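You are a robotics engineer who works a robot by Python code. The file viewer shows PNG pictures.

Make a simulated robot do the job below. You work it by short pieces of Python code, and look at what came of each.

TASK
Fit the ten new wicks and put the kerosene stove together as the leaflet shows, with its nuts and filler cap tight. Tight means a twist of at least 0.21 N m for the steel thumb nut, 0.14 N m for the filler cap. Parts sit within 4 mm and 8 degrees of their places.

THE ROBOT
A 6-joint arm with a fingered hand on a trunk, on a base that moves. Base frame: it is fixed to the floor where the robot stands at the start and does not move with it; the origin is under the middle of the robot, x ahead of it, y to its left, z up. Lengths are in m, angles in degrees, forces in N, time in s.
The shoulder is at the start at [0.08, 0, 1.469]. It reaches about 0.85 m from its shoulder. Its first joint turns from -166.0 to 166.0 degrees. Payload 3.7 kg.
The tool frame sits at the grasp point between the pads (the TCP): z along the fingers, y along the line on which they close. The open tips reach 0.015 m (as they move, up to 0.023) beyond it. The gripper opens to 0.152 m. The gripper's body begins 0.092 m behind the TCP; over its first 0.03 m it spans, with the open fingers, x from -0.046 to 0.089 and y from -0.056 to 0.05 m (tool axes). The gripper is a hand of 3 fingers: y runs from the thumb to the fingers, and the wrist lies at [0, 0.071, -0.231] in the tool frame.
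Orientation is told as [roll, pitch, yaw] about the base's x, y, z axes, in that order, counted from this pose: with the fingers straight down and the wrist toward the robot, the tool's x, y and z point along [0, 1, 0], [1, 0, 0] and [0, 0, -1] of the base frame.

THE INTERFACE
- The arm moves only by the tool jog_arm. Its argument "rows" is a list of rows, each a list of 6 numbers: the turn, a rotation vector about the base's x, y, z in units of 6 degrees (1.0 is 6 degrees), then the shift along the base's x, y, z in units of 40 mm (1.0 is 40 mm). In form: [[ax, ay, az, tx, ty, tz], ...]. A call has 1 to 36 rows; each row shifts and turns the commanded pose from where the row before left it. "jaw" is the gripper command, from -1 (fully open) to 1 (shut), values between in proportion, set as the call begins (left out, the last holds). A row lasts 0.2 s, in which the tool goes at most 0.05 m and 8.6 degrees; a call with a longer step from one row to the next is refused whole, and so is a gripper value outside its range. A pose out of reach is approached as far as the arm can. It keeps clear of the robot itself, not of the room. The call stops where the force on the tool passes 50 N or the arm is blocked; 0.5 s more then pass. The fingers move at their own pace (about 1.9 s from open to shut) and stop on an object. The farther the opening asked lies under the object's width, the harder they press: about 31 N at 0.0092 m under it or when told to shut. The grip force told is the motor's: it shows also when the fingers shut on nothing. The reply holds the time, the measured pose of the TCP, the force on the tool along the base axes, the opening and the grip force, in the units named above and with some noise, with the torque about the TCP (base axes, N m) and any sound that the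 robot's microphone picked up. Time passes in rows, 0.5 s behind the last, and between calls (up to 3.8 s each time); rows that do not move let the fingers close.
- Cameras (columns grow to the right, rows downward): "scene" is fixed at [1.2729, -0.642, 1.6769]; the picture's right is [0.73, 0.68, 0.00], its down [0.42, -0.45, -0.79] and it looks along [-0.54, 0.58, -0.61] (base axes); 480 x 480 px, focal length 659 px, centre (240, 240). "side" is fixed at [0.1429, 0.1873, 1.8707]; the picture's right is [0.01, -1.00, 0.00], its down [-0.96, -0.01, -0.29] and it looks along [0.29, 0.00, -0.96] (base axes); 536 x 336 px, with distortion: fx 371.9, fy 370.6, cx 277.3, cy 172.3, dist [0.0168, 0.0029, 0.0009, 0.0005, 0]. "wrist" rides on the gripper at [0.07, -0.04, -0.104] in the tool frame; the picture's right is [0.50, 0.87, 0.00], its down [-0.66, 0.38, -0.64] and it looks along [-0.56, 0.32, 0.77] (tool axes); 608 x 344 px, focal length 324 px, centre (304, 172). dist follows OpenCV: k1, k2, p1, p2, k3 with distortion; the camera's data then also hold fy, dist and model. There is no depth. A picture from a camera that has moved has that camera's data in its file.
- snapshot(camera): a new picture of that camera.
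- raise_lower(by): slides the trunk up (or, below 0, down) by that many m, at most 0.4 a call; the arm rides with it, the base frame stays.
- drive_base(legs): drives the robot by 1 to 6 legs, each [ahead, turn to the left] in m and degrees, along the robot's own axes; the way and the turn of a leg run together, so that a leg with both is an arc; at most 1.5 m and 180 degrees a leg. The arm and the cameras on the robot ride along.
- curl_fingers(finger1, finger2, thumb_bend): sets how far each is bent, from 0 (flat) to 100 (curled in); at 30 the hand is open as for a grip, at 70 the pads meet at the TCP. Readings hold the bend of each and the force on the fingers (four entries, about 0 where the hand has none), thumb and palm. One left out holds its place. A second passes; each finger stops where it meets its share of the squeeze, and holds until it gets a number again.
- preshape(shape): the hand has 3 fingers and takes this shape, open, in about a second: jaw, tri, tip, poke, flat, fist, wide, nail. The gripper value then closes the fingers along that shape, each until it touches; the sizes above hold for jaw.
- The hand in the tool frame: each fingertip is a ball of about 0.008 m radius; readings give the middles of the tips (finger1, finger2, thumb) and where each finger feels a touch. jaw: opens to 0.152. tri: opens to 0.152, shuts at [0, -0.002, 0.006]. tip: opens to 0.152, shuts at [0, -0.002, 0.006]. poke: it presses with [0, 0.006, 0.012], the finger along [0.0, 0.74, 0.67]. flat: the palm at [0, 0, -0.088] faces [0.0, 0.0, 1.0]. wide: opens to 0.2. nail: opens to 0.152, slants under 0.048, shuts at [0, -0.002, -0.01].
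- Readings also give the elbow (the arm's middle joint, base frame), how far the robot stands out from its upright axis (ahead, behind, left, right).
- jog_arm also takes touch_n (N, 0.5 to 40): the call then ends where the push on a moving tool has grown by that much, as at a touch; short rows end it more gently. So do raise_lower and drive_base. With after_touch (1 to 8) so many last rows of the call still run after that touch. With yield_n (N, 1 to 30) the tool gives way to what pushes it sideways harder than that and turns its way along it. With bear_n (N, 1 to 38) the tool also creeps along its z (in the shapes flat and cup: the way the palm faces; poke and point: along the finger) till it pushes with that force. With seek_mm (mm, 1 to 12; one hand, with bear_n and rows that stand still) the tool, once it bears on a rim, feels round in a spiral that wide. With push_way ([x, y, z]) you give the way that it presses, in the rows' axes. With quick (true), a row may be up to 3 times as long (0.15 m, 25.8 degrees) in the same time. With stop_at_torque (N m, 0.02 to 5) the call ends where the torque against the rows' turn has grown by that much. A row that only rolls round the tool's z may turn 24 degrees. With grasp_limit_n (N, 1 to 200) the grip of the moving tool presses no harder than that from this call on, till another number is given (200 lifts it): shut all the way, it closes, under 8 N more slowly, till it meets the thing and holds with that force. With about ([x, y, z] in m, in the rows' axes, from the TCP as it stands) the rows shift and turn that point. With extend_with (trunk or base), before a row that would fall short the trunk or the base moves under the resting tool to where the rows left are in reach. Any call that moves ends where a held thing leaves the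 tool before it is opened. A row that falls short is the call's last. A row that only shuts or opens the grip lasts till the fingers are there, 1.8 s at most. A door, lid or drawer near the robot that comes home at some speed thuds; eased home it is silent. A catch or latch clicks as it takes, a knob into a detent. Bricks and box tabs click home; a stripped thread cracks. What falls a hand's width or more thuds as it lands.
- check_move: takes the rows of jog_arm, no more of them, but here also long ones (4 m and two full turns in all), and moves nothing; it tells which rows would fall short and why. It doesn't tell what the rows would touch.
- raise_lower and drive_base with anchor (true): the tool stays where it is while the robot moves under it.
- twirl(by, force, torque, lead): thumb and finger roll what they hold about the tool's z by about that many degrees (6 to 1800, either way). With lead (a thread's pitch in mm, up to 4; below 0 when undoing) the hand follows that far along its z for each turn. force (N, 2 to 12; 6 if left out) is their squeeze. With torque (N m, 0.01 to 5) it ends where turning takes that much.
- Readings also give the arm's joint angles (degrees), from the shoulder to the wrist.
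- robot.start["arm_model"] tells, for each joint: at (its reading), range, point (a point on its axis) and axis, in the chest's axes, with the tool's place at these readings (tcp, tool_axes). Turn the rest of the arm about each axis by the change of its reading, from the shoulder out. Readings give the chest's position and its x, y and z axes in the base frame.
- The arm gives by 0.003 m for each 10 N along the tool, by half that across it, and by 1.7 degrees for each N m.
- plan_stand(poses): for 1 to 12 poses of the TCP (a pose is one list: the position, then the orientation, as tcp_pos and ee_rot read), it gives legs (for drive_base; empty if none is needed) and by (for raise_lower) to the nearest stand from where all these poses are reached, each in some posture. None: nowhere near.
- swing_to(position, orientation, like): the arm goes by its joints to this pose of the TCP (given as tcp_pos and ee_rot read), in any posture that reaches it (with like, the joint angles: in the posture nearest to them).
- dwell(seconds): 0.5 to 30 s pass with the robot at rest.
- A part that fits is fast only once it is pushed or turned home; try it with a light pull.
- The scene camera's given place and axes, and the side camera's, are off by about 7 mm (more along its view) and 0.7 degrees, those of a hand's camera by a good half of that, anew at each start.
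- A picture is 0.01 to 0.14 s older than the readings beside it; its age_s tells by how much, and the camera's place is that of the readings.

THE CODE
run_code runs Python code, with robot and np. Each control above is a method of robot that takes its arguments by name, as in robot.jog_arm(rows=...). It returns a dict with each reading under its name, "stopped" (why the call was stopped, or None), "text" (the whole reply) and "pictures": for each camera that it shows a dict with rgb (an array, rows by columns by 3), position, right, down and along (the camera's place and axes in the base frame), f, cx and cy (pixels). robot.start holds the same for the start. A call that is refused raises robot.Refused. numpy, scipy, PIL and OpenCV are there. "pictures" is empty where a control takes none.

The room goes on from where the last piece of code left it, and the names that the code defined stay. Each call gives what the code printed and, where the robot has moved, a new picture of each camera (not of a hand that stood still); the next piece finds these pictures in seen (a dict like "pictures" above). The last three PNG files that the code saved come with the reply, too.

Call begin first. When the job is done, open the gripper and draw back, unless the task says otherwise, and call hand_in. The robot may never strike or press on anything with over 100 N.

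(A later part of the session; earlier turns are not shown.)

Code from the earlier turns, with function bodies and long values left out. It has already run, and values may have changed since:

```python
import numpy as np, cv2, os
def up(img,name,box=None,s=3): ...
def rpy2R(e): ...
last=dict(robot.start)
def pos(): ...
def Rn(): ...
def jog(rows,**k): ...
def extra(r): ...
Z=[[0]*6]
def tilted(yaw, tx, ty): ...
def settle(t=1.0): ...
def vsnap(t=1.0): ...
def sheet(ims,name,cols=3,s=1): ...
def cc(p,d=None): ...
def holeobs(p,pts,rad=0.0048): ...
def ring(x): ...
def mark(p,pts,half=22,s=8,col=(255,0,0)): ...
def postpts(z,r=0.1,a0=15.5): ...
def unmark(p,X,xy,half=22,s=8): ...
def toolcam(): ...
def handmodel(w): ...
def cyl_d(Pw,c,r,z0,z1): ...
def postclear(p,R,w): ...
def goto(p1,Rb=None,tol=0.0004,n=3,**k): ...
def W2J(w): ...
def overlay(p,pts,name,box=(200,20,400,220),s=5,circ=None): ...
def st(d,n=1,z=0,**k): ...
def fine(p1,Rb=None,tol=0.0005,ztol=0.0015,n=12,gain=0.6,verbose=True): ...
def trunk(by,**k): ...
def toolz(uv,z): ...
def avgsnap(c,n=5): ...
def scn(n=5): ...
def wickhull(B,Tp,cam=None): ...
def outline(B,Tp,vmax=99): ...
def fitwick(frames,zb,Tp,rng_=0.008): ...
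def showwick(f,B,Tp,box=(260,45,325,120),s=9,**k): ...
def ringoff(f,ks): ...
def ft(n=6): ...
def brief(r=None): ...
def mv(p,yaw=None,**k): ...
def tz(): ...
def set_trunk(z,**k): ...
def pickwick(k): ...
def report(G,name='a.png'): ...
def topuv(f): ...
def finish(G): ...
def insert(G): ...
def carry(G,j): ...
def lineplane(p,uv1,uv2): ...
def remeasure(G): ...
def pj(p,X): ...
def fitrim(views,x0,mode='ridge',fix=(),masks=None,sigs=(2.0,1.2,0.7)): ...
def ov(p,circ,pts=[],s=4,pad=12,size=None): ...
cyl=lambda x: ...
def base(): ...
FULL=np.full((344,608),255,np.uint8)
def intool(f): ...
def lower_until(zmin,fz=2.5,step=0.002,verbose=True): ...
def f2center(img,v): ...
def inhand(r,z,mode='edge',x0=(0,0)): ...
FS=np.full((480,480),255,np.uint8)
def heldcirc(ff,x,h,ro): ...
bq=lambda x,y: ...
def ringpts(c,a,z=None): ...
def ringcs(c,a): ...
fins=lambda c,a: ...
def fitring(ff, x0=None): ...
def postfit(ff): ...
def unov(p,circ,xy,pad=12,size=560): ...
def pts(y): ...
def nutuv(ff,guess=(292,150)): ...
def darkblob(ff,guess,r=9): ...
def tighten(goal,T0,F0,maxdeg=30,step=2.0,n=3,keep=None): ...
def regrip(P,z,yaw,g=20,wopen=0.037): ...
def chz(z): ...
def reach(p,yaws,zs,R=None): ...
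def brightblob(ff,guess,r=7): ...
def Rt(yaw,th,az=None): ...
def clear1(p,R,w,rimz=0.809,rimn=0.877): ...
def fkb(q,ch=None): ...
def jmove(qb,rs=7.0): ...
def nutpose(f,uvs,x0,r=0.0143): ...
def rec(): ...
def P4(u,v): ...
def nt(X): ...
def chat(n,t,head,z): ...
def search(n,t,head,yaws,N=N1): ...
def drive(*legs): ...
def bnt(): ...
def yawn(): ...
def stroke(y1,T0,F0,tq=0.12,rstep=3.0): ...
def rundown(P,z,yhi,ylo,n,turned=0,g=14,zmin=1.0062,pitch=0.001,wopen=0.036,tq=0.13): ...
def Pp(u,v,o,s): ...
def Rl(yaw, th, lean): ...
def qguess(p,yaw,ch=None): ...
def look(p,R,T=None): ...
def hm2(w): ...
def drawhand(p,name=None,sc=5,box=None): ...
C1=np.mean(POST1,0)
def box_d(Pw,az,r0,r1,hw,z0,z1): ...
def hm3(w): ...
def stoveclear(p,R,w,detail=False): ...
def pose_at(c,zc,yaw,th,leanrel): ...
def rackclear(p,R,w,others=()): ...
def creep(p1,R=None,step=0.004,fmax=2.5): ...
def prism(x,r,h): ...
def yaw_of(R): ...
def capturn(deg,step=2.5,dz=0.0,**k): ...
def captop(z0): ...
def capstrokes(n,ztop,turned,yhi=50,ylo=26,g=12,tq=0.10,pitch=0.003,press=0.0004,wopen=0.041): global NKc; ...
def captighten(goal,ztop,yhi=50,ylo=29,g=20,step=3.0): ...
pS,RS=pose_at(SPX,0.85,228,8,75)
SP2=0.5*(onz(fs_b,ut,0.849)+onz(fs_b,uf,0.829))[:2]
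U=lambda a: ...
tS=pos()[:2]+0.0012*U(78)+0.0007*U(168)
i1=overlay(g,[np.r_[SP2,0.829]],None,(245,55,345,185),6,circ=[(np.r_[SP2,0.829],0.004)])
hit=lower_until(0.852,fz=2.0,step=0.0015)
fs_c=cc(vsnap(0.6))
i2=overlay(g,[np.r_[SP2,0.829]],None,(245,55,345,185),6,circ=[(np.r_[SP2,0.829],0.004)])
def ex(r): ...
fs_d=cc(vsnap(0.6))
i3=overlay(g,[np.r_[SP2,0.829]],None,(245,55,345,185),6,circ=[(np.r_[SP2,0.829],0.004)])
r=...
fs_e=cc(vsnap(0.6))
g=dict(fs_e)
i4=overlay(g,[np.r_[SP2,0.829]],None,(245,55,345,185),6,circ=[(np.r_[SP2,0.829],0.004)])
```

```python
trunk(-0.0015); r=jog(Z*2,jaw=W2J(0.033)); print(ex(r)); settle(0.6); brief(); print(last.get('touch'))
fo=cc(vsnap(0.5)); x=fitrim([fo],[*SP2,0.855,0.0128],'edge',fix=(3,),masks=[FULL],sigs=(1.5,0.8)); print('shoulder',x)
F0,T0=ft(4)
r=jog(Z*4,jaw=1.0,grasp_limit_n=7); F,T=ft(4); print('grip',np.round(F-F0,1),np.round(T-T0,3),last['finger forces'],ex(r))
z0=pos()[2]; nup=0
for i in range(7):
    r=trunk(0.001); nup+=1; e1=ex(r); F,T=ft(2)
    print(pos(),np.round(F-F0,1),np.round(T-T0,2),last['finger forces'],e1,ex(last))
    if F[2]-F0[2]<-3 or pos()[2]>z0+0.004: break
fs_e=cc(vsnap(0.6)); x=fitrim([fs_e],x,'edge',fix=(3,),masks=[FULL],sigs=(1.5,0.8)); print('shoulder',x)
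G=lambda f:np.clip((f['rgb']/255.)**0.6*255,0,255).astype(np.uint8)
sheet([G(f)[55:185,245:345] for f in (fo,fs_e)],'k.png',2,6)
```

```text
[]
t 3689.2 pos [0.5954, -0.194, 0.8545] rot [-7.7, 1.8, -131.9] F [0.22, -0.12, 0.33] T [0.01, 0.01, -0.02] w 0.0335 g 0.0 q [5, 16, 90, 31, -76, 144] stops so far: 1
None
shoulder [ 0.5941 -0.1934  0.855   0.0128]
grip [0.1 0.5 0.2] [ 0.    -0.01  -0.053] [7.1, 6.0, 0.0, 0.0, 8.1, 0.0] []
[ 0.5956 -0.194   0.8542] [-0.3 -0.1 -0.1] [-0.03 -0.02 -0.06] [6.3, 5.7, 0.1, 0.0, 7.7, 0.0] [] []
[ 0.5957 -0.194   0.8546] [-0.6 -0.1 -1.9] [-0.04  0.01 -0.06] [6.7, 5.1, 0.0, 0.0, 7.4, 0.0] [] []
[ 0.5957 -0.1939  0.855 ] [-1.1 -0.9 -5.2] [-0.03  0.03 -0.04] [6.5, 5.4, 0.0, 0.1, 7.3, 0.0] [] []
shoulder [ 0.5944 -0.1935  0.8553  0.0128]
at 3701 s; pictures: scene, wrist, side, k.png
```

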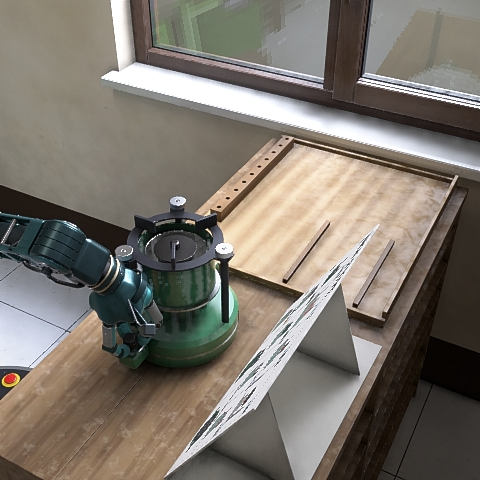

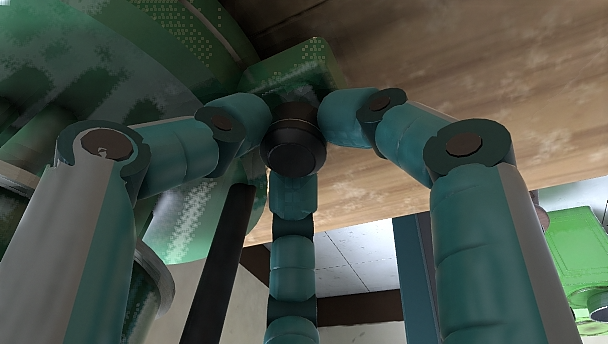

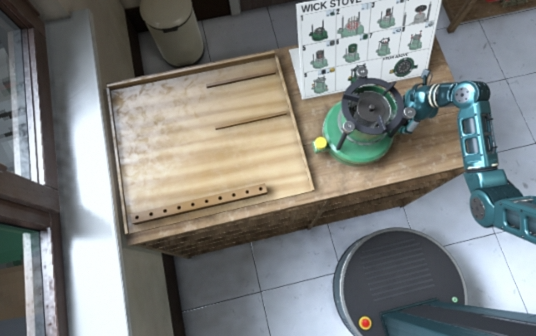

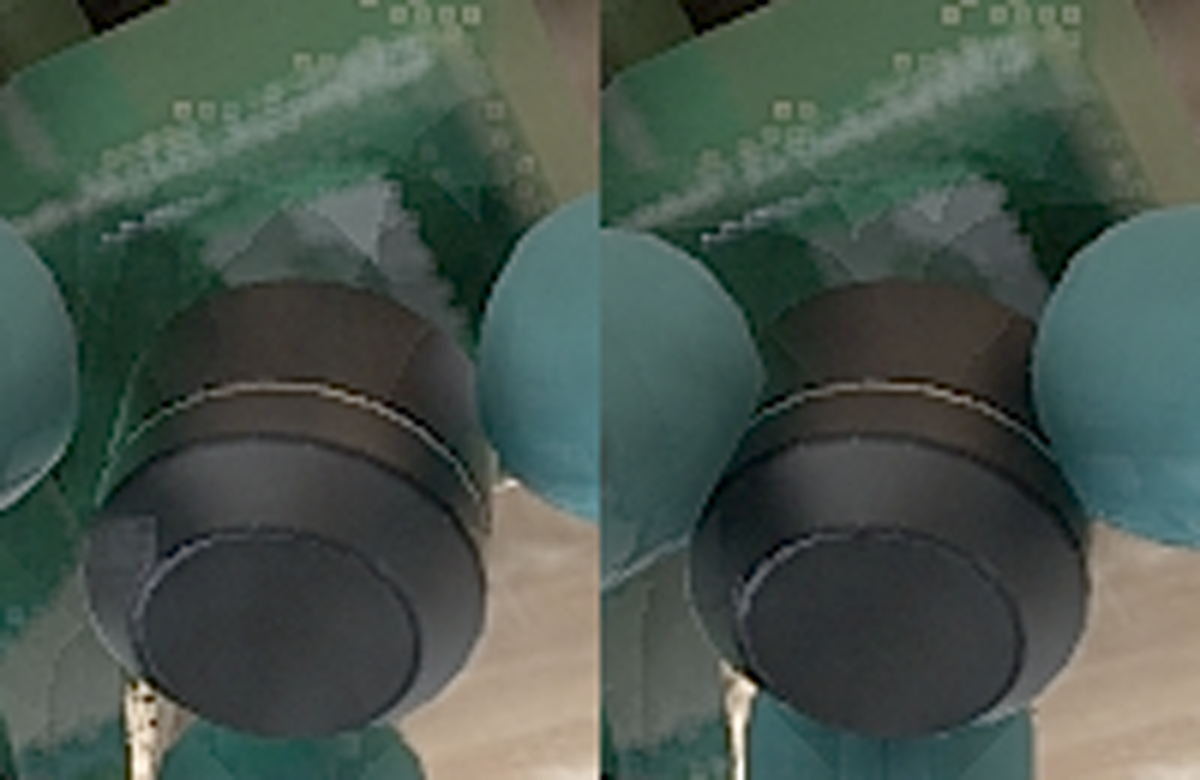

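```python
trunk(-0.001*nup); jog(Z*2,jaw=W2J(0.034)); settle(0.5)
KX=np.array([0.5946,-0.1938])
R10=Rl(226,9.5,226+78); mv(pos()+[0.0003,-0.0005,0],R10,rstep=2)
print([(z,round(stoveclear(np.r_[pos()[:2],z],R10,0.034)*1000,1)) for z in (0.855,0.865,0.875,0.885)])
for i in range(3): trunk(0.01); settle(0.5); print(pos(),last['mean force'],last.get('touch'))
fb4=cc(vsnap(0.6)); sb4=scn(8)
jog(Z*3,jaw=1.0,grasp_limit_n=20); settle(0.6); print(last['fingertips'],last['gripper_width'])
Tw=np.array(last['fingertips'])@Rn().T; print(Tw)
lo=Tw[Tw[:,2].argmin()]; tP=KX-0.6*lo[:2]-0.4*Tw.mean(0)[:2]; print(tP,[(z,round(stoveclear(np.r_[tP,z],R10,0.0)*1000,1)) for z in (0.865,0.875,0.885)])
```

```text
[(0.855, np.float64(10.1)), (0.865, np.float64(6.5)), (0.875, np.float64(5.3)), (0.885, np.float64(4.3))]
[ 0.5952 -0.1941  0.8653] [0.16, 0.01, -0.27] None
[ 0.596  -0.1951  0.8756] [-0.45, -0.14, 0.43] None
[ 0.5942 -0.1947  0.8853] [-0.56, -0.49, 0.25] None
[[0.0067, 0.0029, 0.0067], [-0.0064, 0.0033, 0.0058], [0.0006, -0.0068, 0.0061]] 0.0001
[[ 0.0021 -0.0057 -0.0078]
 [-0.0074  0.0028 -0.0048]
 [ 0.0046  0.0053 -0.0059]]
[ 0.5934 -0.1907] [(0.865, np.float64(2.9)), (0.875, np.float64(2.2)), (0.885, np.float64(0.8))]
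at 3712 s; pictures: scene, wrist, side
```

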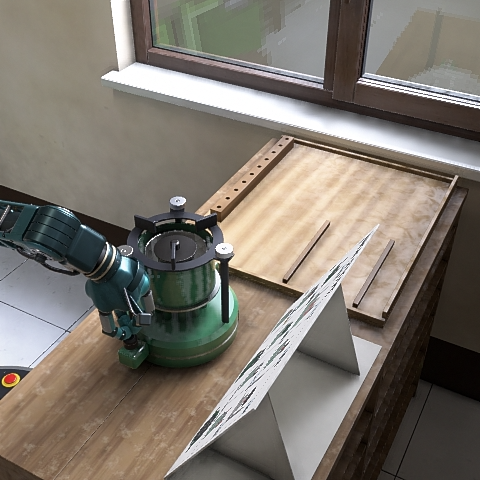

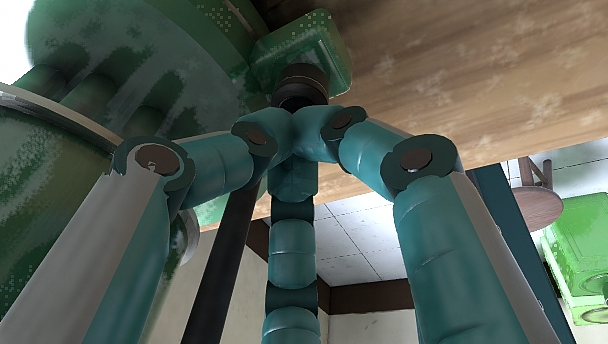

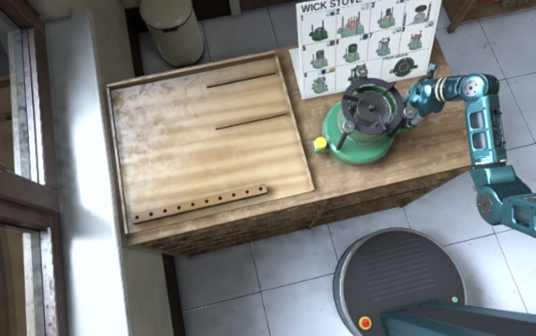

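```python
R13=Rl(226,13.5,226+72); Tw=np.array(last['fingertips'])@R13.T; lo=Tw[Tw[:,2].argmin()]
tP=KX-lo[:2]+0.0005*U(298); print(tP,[(z,round(stoveclear(np.r_[tP,z],R13,0.0)*1000,1)) for z in (0.865,0.875,0.885)])
mv(pos(),R13,rstep=2); ok=creep(np.r_[tP,0.885],R13,step=0.003); fine([*tP,0.885],R13)
hit=lower_until(0.868,fz=1.5,step=0.0015); tp=[None if t is None else np.round(np.array(t)@Rn().T+pos(),4) for t in last.get('touch',[])]; print(hit,tp)
if hit and tp and any(t is not None for t in tp):
    for i in range(10):
        r=trunk(-0.0015); e1=ex(r); settle(0.5); F=np.array(last['mean force'])
        tp=[None if t is None else np.round(np.array(t)@Rn().T+pos(),4).tolist() for t in last.get('touch',[])]
        print(pos(),np.round(F,1),last['finger forces'],tp,e1,ex(last))
        if F[2]>22 or np.hypot(*F[:2])>6 or not tp: break
    trunk(0.006); trunk(0.885-pos()[2]+0.004); settle(0.5); brief()
```

```text
[ 0.5929 -0.1891] [(0.865, np.float64(8.0)), (0.875, np.float64(5.7)), (0.885, np.float64(5.0))]
  fine err [-0.5  0.2  1.4] it 4
    [ 0.5923 -0.1889  0.8855] [ 0.32  0.34 -0.23] [0.0, 0.03, -0.03] stops so far: 1
    [ 0.5932 -0.189   0.8822] [ 0.23 -0.18 -0.32] [0.0, -0.04, -0.01] stops so far: 1
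    [ 0.5923 -0.1894  0.8821] [0.32 0.44 0.04] [0.03, -0.01, 0.0] stops so far: 1
    [ 0.5934 -0.1889  0.8802] [ 0.09  0.07 -0.08] [0.01, 0.01, 0.03] stops so far: 1
    [ 0.5926 -0.1887  0.8787] [ 0.38  0.36 -0.26] [-0.05, -0.01, 0.02] stops so far: 1
    [ 0.5924 -0.1892  0.8773] [0.35 0.39 0.29] [0.02, 0.02, 0.01] stops so far: 1
    [ 0.5925 -0.1893  0.8769] [0.21 0.06 3.38] [-0.01, -0.02, -0.03] stops so far: 1
True []
at 3727 s; pictures: scene, wrist, side
```

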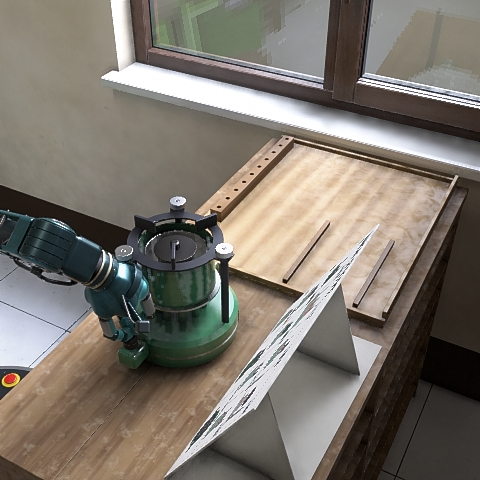

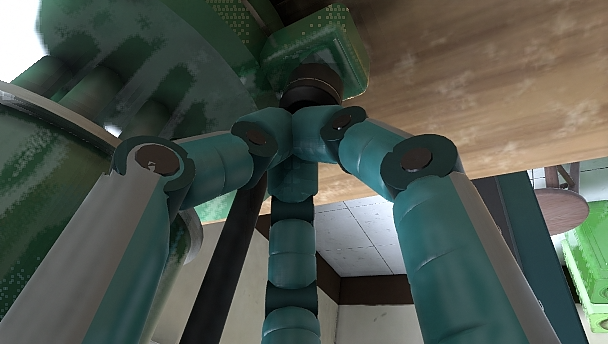

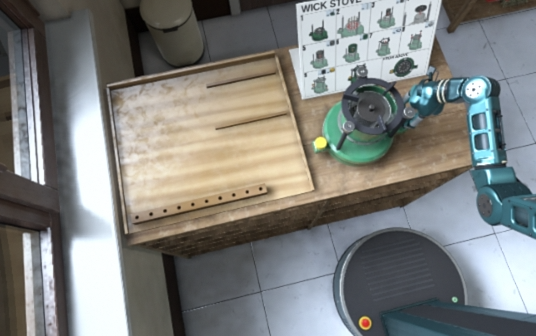

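```python
print(last['finger forces']); fa_=cc(vsnap(0.5))
for i in range(10):
    r=trunk(-0.0015); e1=ex(r); settle(0.5); F=np.array(last['mean force'])
    Tw=np.array(last['fingertips'])@Rn().T+pos()
    print(pos(),np.round(F,1),last['torque'],last['finger forces'],np.round(Tw[:,2],4),e1,ex(last))
    if F[2]>22 or np.hypot(*F[:2])>6 or np.linalg.norm(last['torque'])>0.4: break
fb_=cc(vsnap(0.5))
trunk(0.006); trunk(0.89-pos()[2]); settle(0.5); brief()
sheet([G(f)[0:130,250:380] for f in (fa_,fb_)],'k.png',2,5)
```

```text
[0.0, 0.1, 0.0, 0.0, 0.0, 0.0]
[ 0.5924 -0.189   0.8771] [-0.9 -0.8  5.4] [-0.02, 0.0, -0.01] [0.0, 0.1, 0.1, 0.0, 0.1, 0.0] [0.8707 0.8727 0.8715] [] []
[ 0.5924 -0.1891  0.8771] [-1.2 -0.2  8.4] [-0.02, -0.03, 0.01] [0.0, 0.0, 0.0, 0.1, 0.0, 0.1] [0.8707 0.8727 0.8704] [] []
[ 0.5924 -0.1889  0.8769] [-1.1 -1.2  9.7] [-0.02, 0.03, -0.01] [24.7, 0.0, 0.0, 0.0, 0.0, 0.0] [0.8705 0.8708 0.8701] [] []
[ 0.592  -0.1893  0.8761] [-1.4 -1.7 12.4] [0.0, -0.07, -0.02] [25.7, 0.0, 0.0, 0.0, 0.0, 0.1] [0.8697 0.8704 0.87  ] [] []
[ 0.5921 -0.1894  0.8763] [-1.9 -1.5 15.6] [-0.01, -0.02, 0.01] [26.0, 0.0, 0.1, 0.0, 0.1, 0.1] [0.8699 0.8706 0.8701] [] []
[ 0.5921 -0.1894  0.8763] [-2.2 -2.3 16.7] [-0.03, -0.05, 0.01] [26.9, 0.1, 0.1, 0.0, 0.1, 0.0] [0.8699 0.8706 0.8702] [] []
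[ 0.5921 -0.1895  0.8761] [-2.6 -2.5 21.2] [-0.03, -0.04, -0.01] [28.8, 0.1, 0.0, 0.1, 0.0, 0.1] [0.8697 0.8704 0.87  ] [] []
[ 0.5921 -0.1895  0.876 ] [-3.4 -2.9 22.9] [0.01, -0.07, 0.01] [29.3, 0.0, 0.1, 0.0, 0.0, 0.1] [0.8696 0.8703 0.8699] [] []
t 3739.3 pos [0.5931, -0.1896, 0.884] rot [-13.2, 4.0, -134.2] F [-0.05, -0.11, -0.1] T [0.03, 0.02, -0.03] w 0.0001 g 15.0 q [8, 16, 88, 36, -76, 146] stops so far: 1
at 3739 s; pictures: scene, wrist, side, k.png
```

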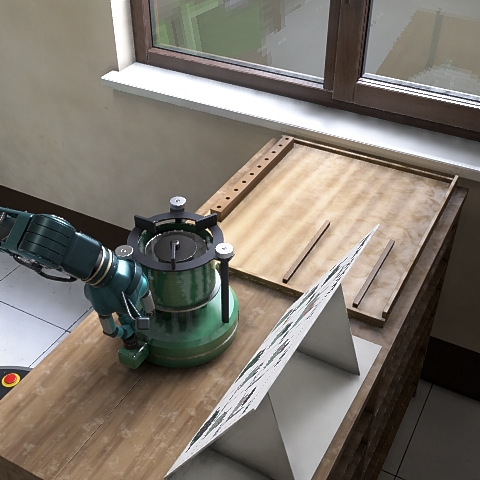

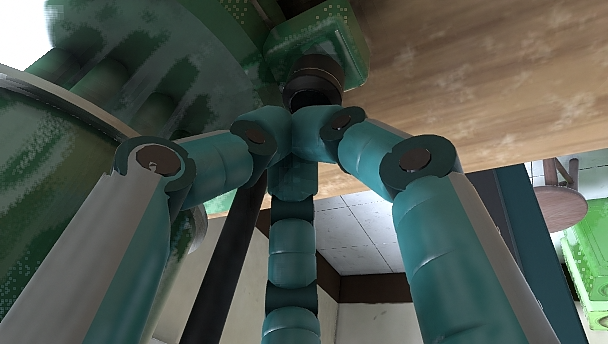

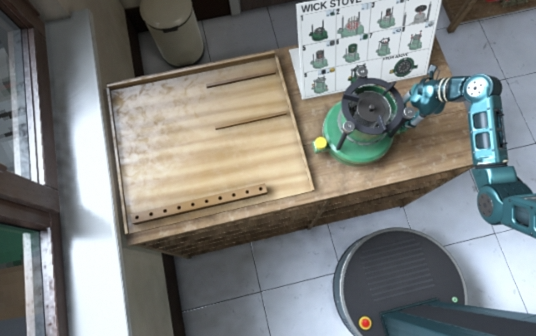

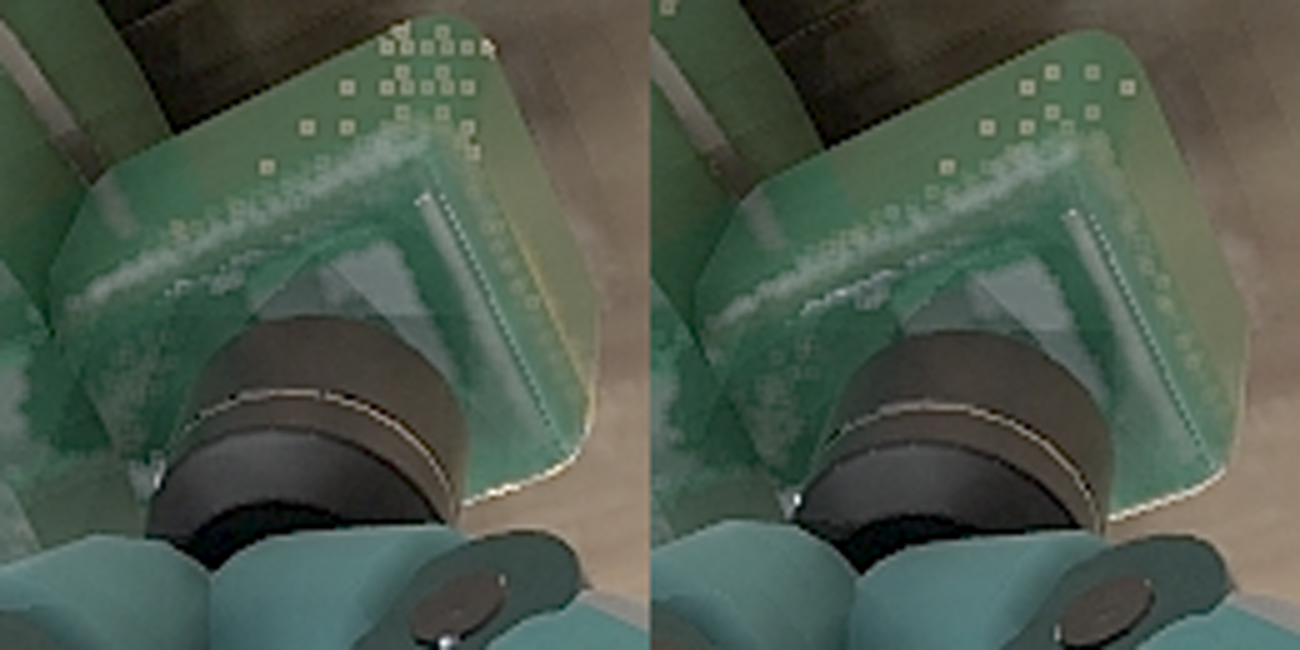

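```python
mv(pos()+np.r_[0.07*U(295),0.012],Rn(),step=0.012)
mv([0.62,-0.32,0.95],Rl(228,5,300),step=0.02); trunk(min(0.09,1.475-tz())); jog(Z*3,jaw=-1.0,grasp_limit_n=200)
mv([0.58,-0.30,1.10],rpy2R([0,0,205]),step=0.02); brief()
views=[]
for p,R in [([0.585,-0.24,1.11],Rl(200,10,140)),([0.56,-0.13,1.12],Rl(212,22,150))]:
    try:
        mv(p,R,step=0.02); f=cc(vsnap(1.0)); views.append(f)
    except RuntimeError as e: print(str(e)[:60])
for i,f in enumerate(views): up(np.clip((f['rgb']/255.)**0.75*255,0,255).astype(np.uint8),'v%d.png'%i,None,2.2)
s=scn(8); up(s['rgb'],'s.png',(95,175,265,385),5)
```

```text
t 3747.1 pos [0.5801, -0.3016, 1.1014] rot [-0.2, 0.3, -155.1] F [1.0, 0.7, 0.7] T [0.02, -0.02, 0.01] w 0.1511 g 0.1 q [14, 17, 121, 16, -100, 164] stops so far: 1
path not ok 0.0102
[[ -6.  15. 124.  -6. -92. 172.]
 [ -9.
at 3750 s; pictures: scene, wrist, side, v0.png, s.png
```

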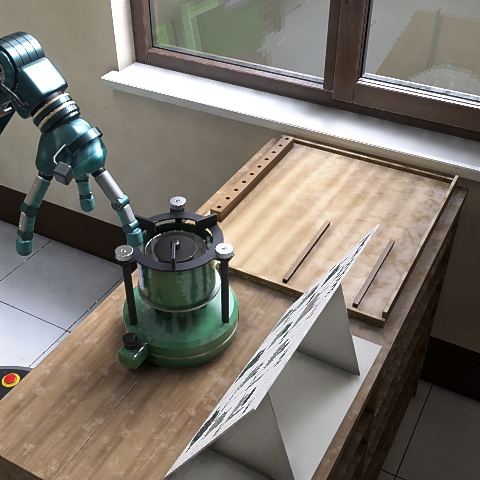

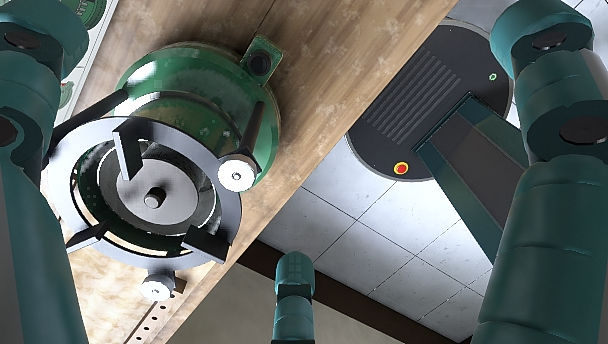

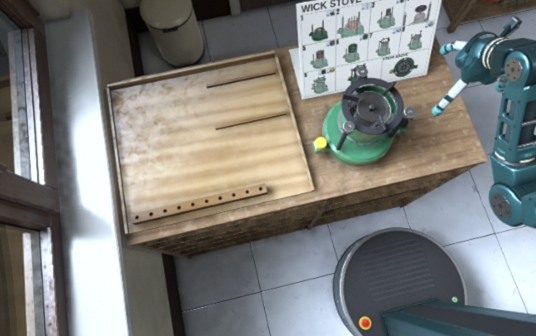

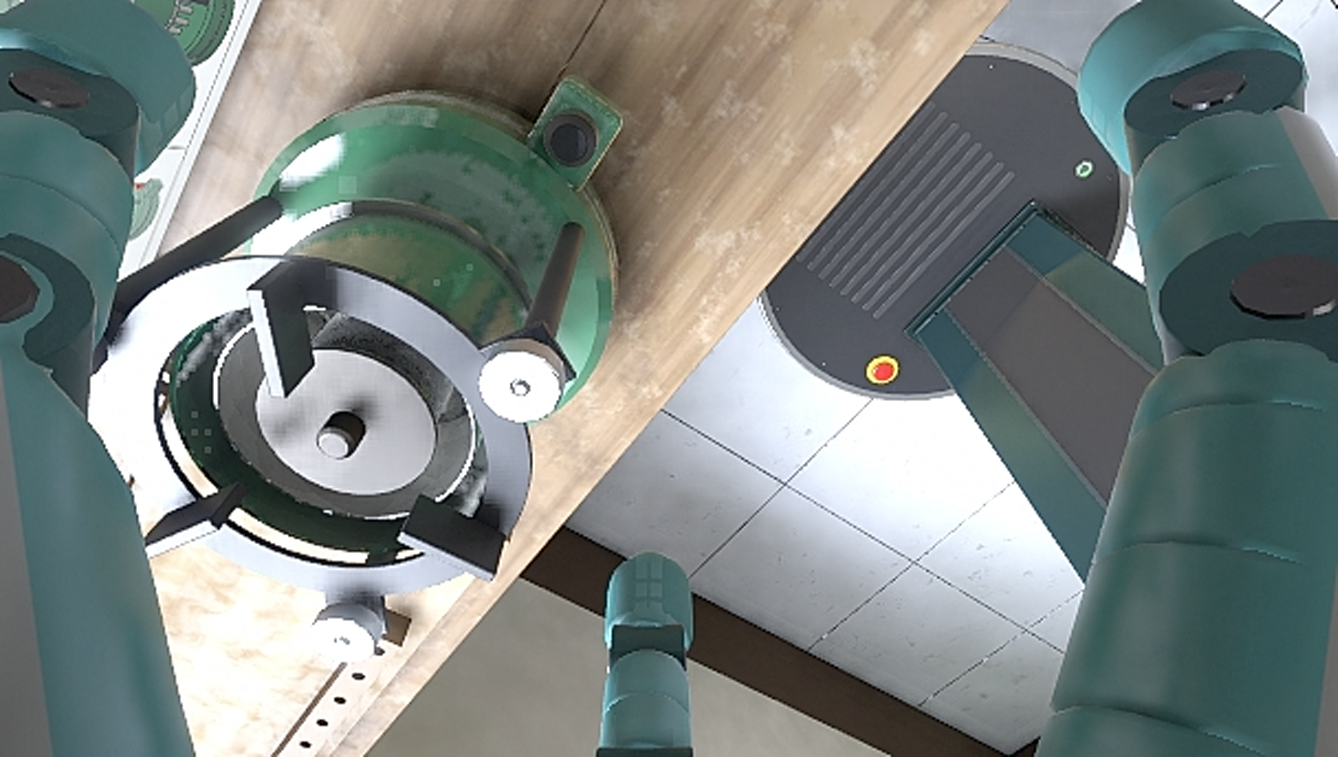

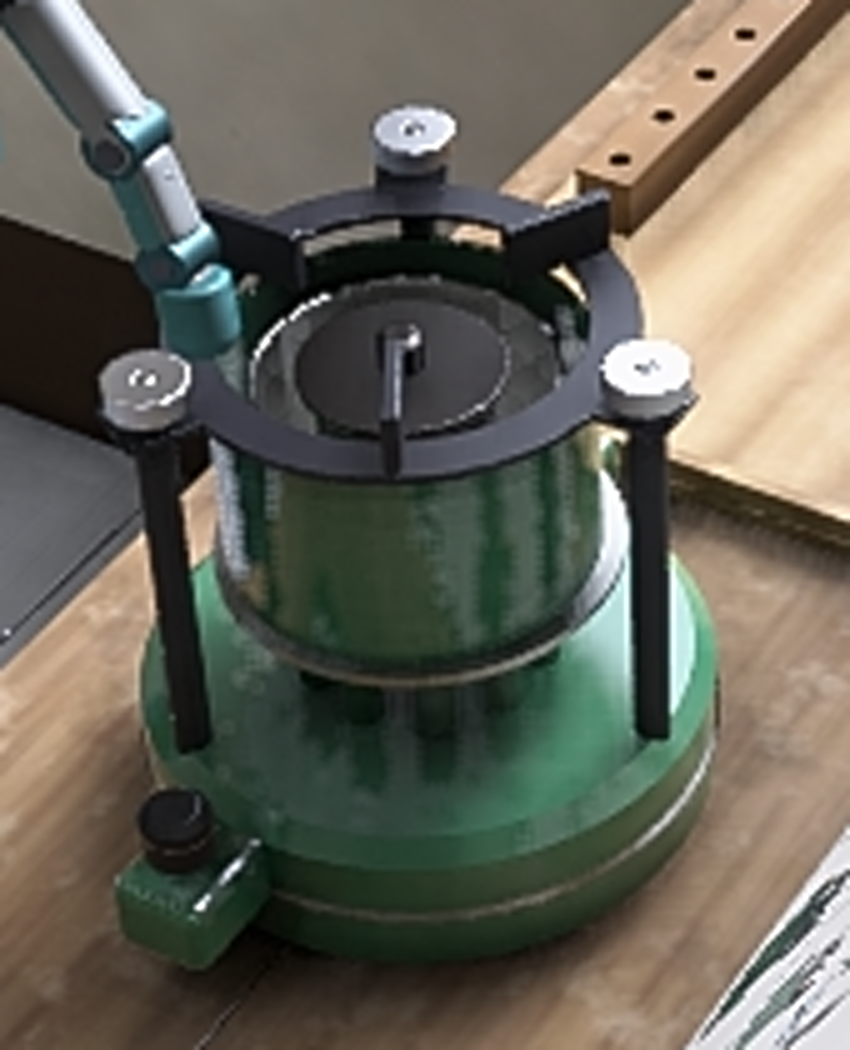

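```python
mv([0.56,-0.40,1.12],rpy2R([0,0,205]),step=0.02); mv([0.50,-0.46,1.12],rpy2R([0,0,200]),step=0.02); brief()
s=scn(8); f=views[0]
print('stove axis',C1)
for nm,z,r in [('lid',0.962,0.037),('outer sleeve',0.955,0.054),('ring',0.987,0.082)]:
    print(nm,np.round(fitrim([f,s],[*C1,z,r],'edge',masks=[FULL,FS],sigs=(1.5,0.8)),4))
a=robot.start['pictures']; d=avgsnap('side',4)
up(np.hstack([a['scene']['rgb'],s['rgb']]),'c1.png',None,1.5)
up(np.hstack([a['side']['rgb'],d['rgb']]),'c2.png',None,1.35)
```

```text
t 3753.3 pos [0.4991, -0.4612, 1.1206] rot [0.0, 0.2, -159.9] F [0.0, 0.6, 0.4] T [0.02, 0.02, 0.0] w 0.1511 g 0.0 q [46, 14, 132, 34, -114, 151] stops so far: 1
stove axis [ 0.5829 -0.065 ]
lid [ 0.5826 -0.0705  0.9718  0.0362]
outer sleeve [ 0.5812 -0.0639  0.9626  0.0538]
ring [ 0.5828 -0.0671  0.9879  0.0821]
at 3753 s; pictures: scene, wrist, side, c1.png, c2.png
```

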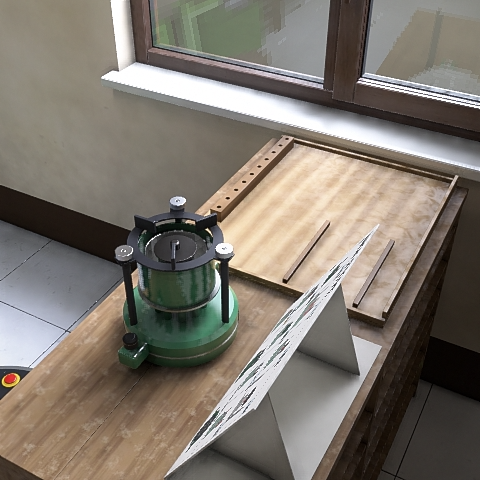

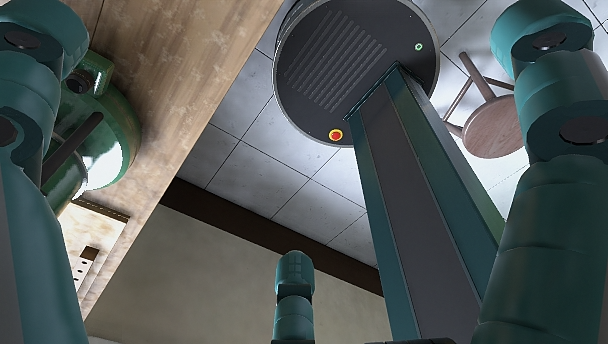

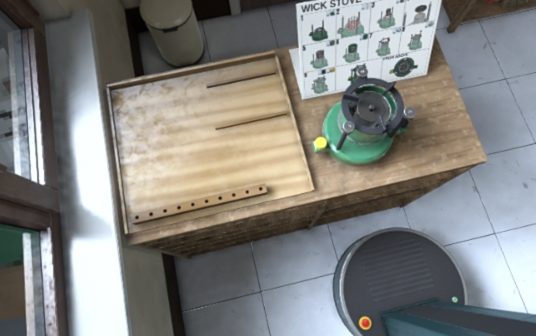

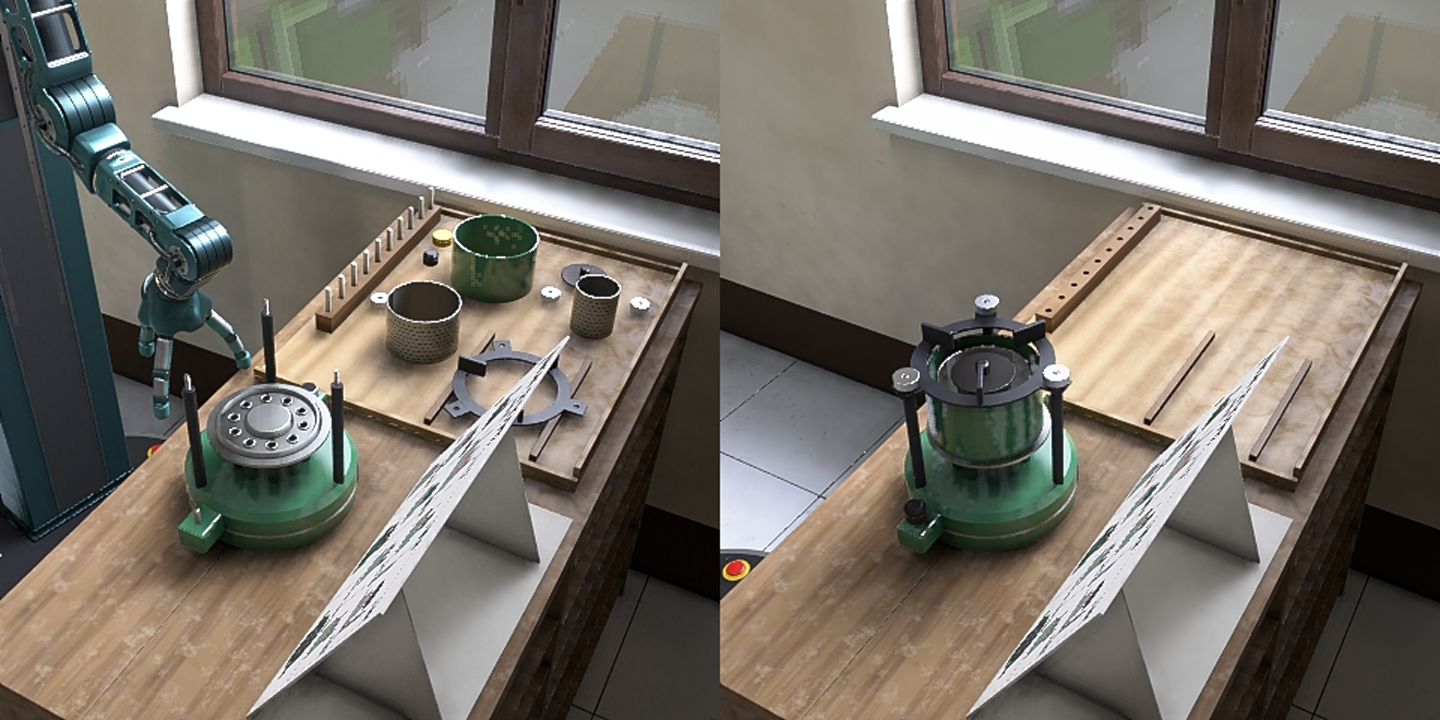

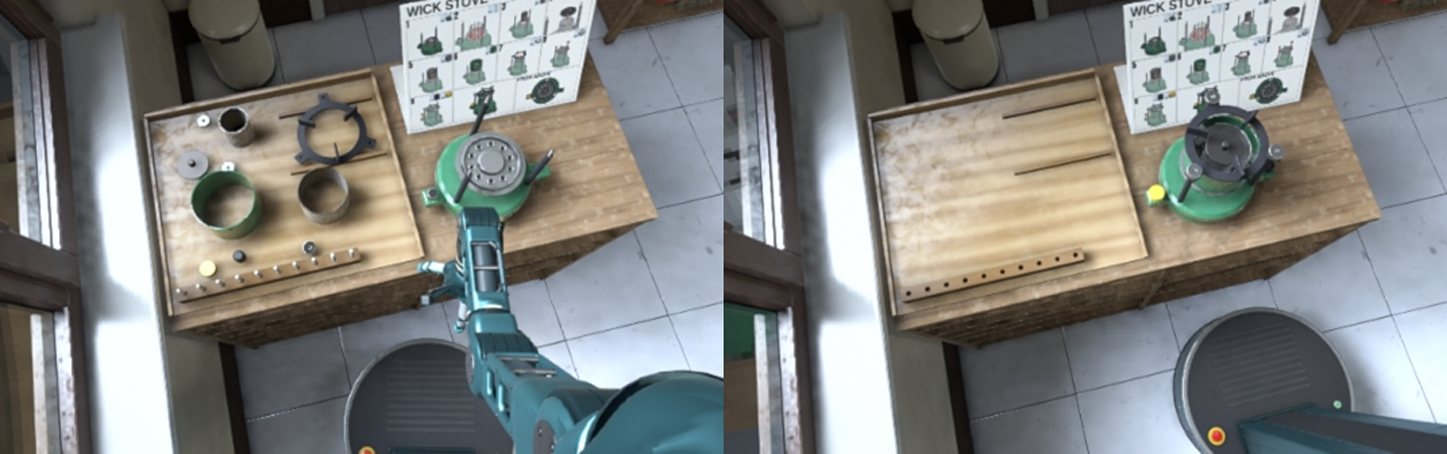

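```python
import inspect
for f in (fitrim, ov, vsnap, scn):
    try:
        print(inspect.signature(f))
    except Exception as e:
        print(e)
print(type(views), len(views), [type(v) for v in views])
print({k:(v if k!='rgb' else v.shape) for k,v in views[0].items()})
from PIL import Image
for c in ('scene','side','wrist'):
    r=robot.snapshot(camera=c)
    p=r['pictures'][c]
    im=Image.fromarray(p['rgb'])
    im=im.resize((im.width*2,im.height*2),Image.LANCZOS)
    im.save(f'fin_{c}.png')
print(r['text'])
```

```text
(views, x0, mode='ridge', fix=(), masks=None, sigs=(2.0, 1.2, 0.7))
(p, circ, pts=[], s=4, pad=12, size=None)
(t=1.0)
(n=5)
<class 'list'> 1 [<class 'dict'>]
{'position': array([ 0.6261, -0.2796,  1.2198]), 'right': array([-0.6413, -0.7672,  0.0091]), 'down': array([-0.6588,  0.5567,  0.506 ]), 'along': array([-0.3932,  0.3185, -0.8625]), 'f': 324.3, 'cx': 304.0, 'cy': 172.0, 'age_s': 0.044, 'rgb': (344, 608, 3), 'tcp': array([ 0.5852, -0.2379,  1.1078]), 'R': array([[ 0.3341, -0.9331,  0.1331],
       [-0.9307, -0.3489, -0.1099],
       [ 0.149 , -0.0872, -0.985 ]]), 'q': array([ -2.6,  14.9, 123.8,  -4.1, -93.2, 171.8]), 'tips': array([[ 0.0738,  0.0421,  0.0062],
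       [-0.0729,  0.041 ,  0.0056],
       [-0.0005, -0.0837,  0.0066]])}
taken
at 3753 s; pictures: fin_scene.png, fin_side.png, fin_wrist.png
```

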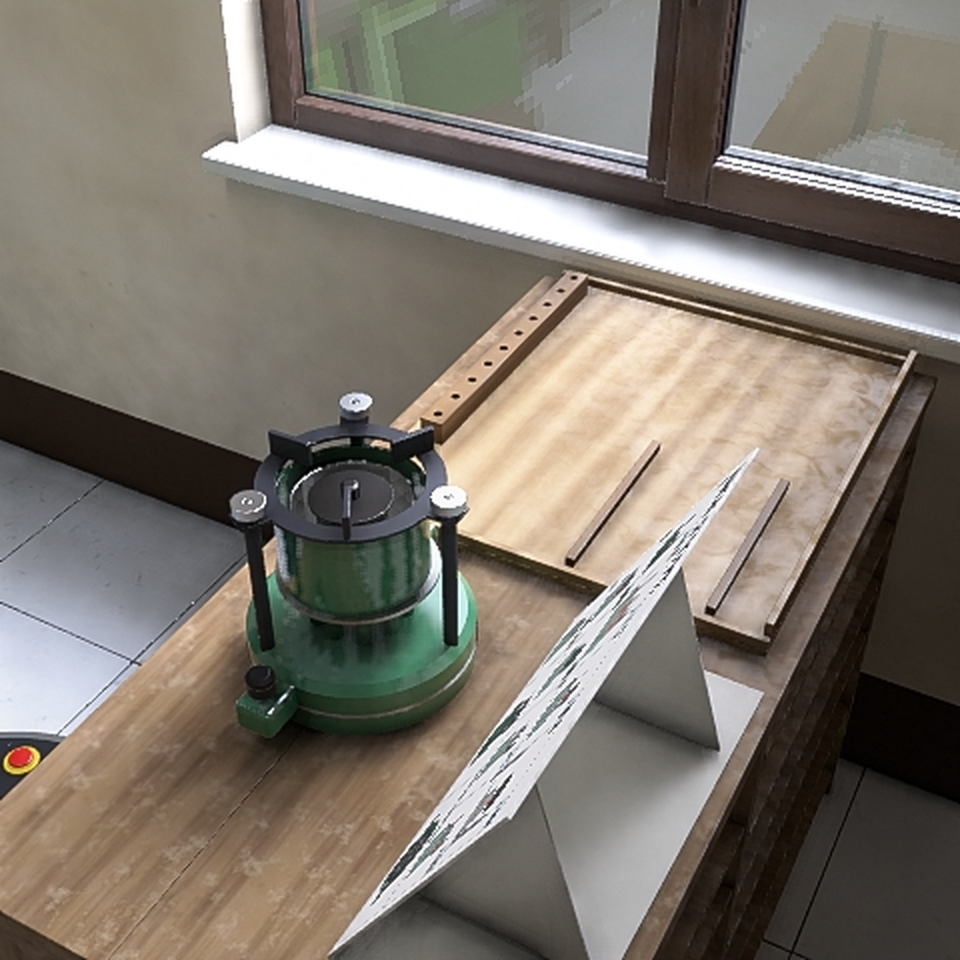

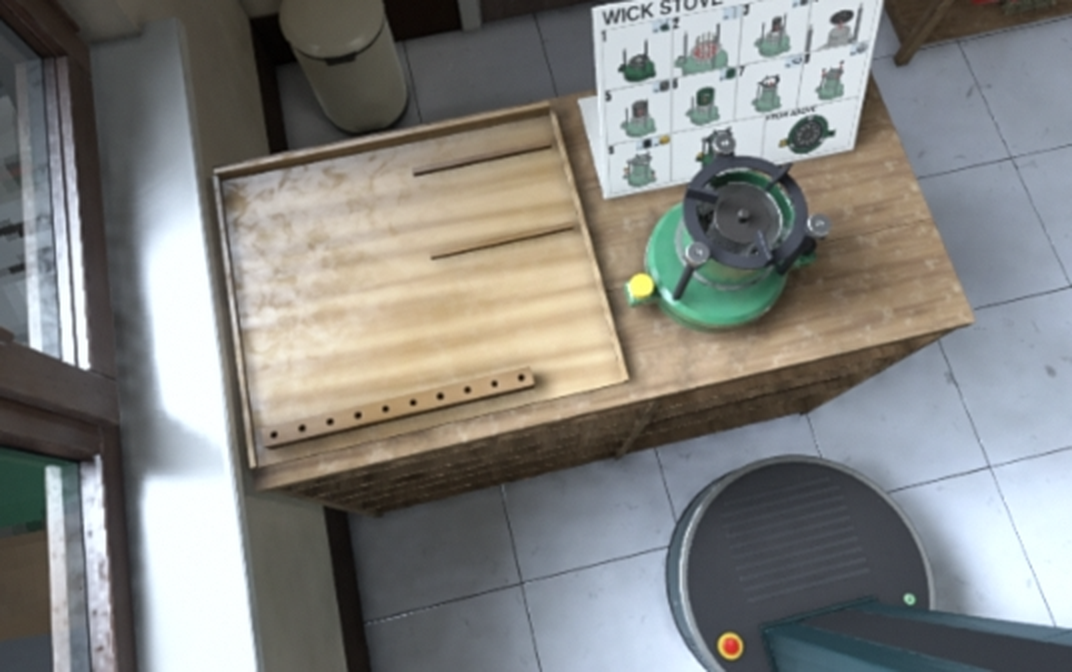

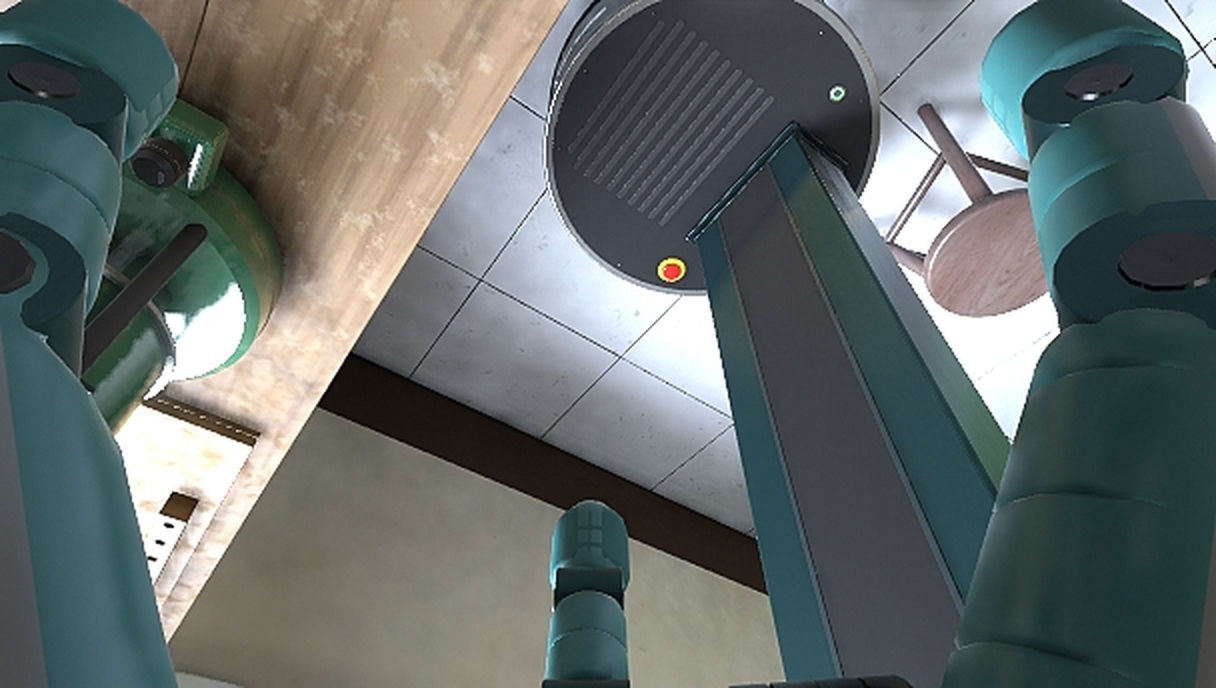

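```python
def proj(p,X):
    X=np.atleast_2d(X)-np.array(p['position'])
    z=X@np.array(p['along'])
    return np.c_[p['cx']+p['f']*(X@np.array(p['right']))/z, p['cy']+p['f']*(X@np.array(p['down']))/z]
from PIL import ImageDraw
def crop(p,c,half,S,circs=()):
    u,v=proj(p,c)[0]
    x0,y0=int(u-half),int(v-half)
    im=Image.fromarray(p['rgb']).crop((x0,y0,x0+2*half,y0+2*half)).resize((2*half*S,2*half*S),Image.LANCZOS)
    a=(np.clip(np.asarray(im)/255.,0,1)**0.7*255).astype(np.uint8)
    im=Image.fromarray(a)
    d=ImageDraw.Draw(im)
    for (cc_,r,col) in circs:
        th=np.radians(np.arange(0,360,10))
        P=np.array(cc_)+r*np.c_[np.cos(th),np.sin(th),0*th]
        for (a_,b_) in proj(p,P):
            X=(a_-x0+.5)*S;Y=(b_-y0+.5)*S
            d.ellipse((X-1.5,Y-1.5,X+1.5,Y+1.5),fill=col)
    return im
print(type(s), list(s.keys()) if isinstance(s,dict) else None)
c=np.r_[C1,0.965]
circs=[(np.r_[C1,0.9626],0.037,'red'),(np.r_[0.5826,-0.0705,0.9718],0.036,'cyan')]
a=crop(views[0],c,90,4); b=crop(views[0],c,90,4,circs)
W=Image.new('RGB',(1440,720));W.paste(a,(0,0));W.paste(b,(720,0));W.save('lid_w.png')
a=crop(s,c,51,7); b=crop(s,c,51,7,circs)
W=Image.new('RGB',(1428,714));W.paste(a,(0,0));W.paste(b,(714,0));W.save('lid_s.png')
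```

```text
<class 'dict'> ['position', 'right', 'down', 'along', 'f', 'cx', 'cy', 'age_s', 'rgb', 'tcp', 'R']
at 3753 s; pictures: lid_w.png, lid_s.png
```

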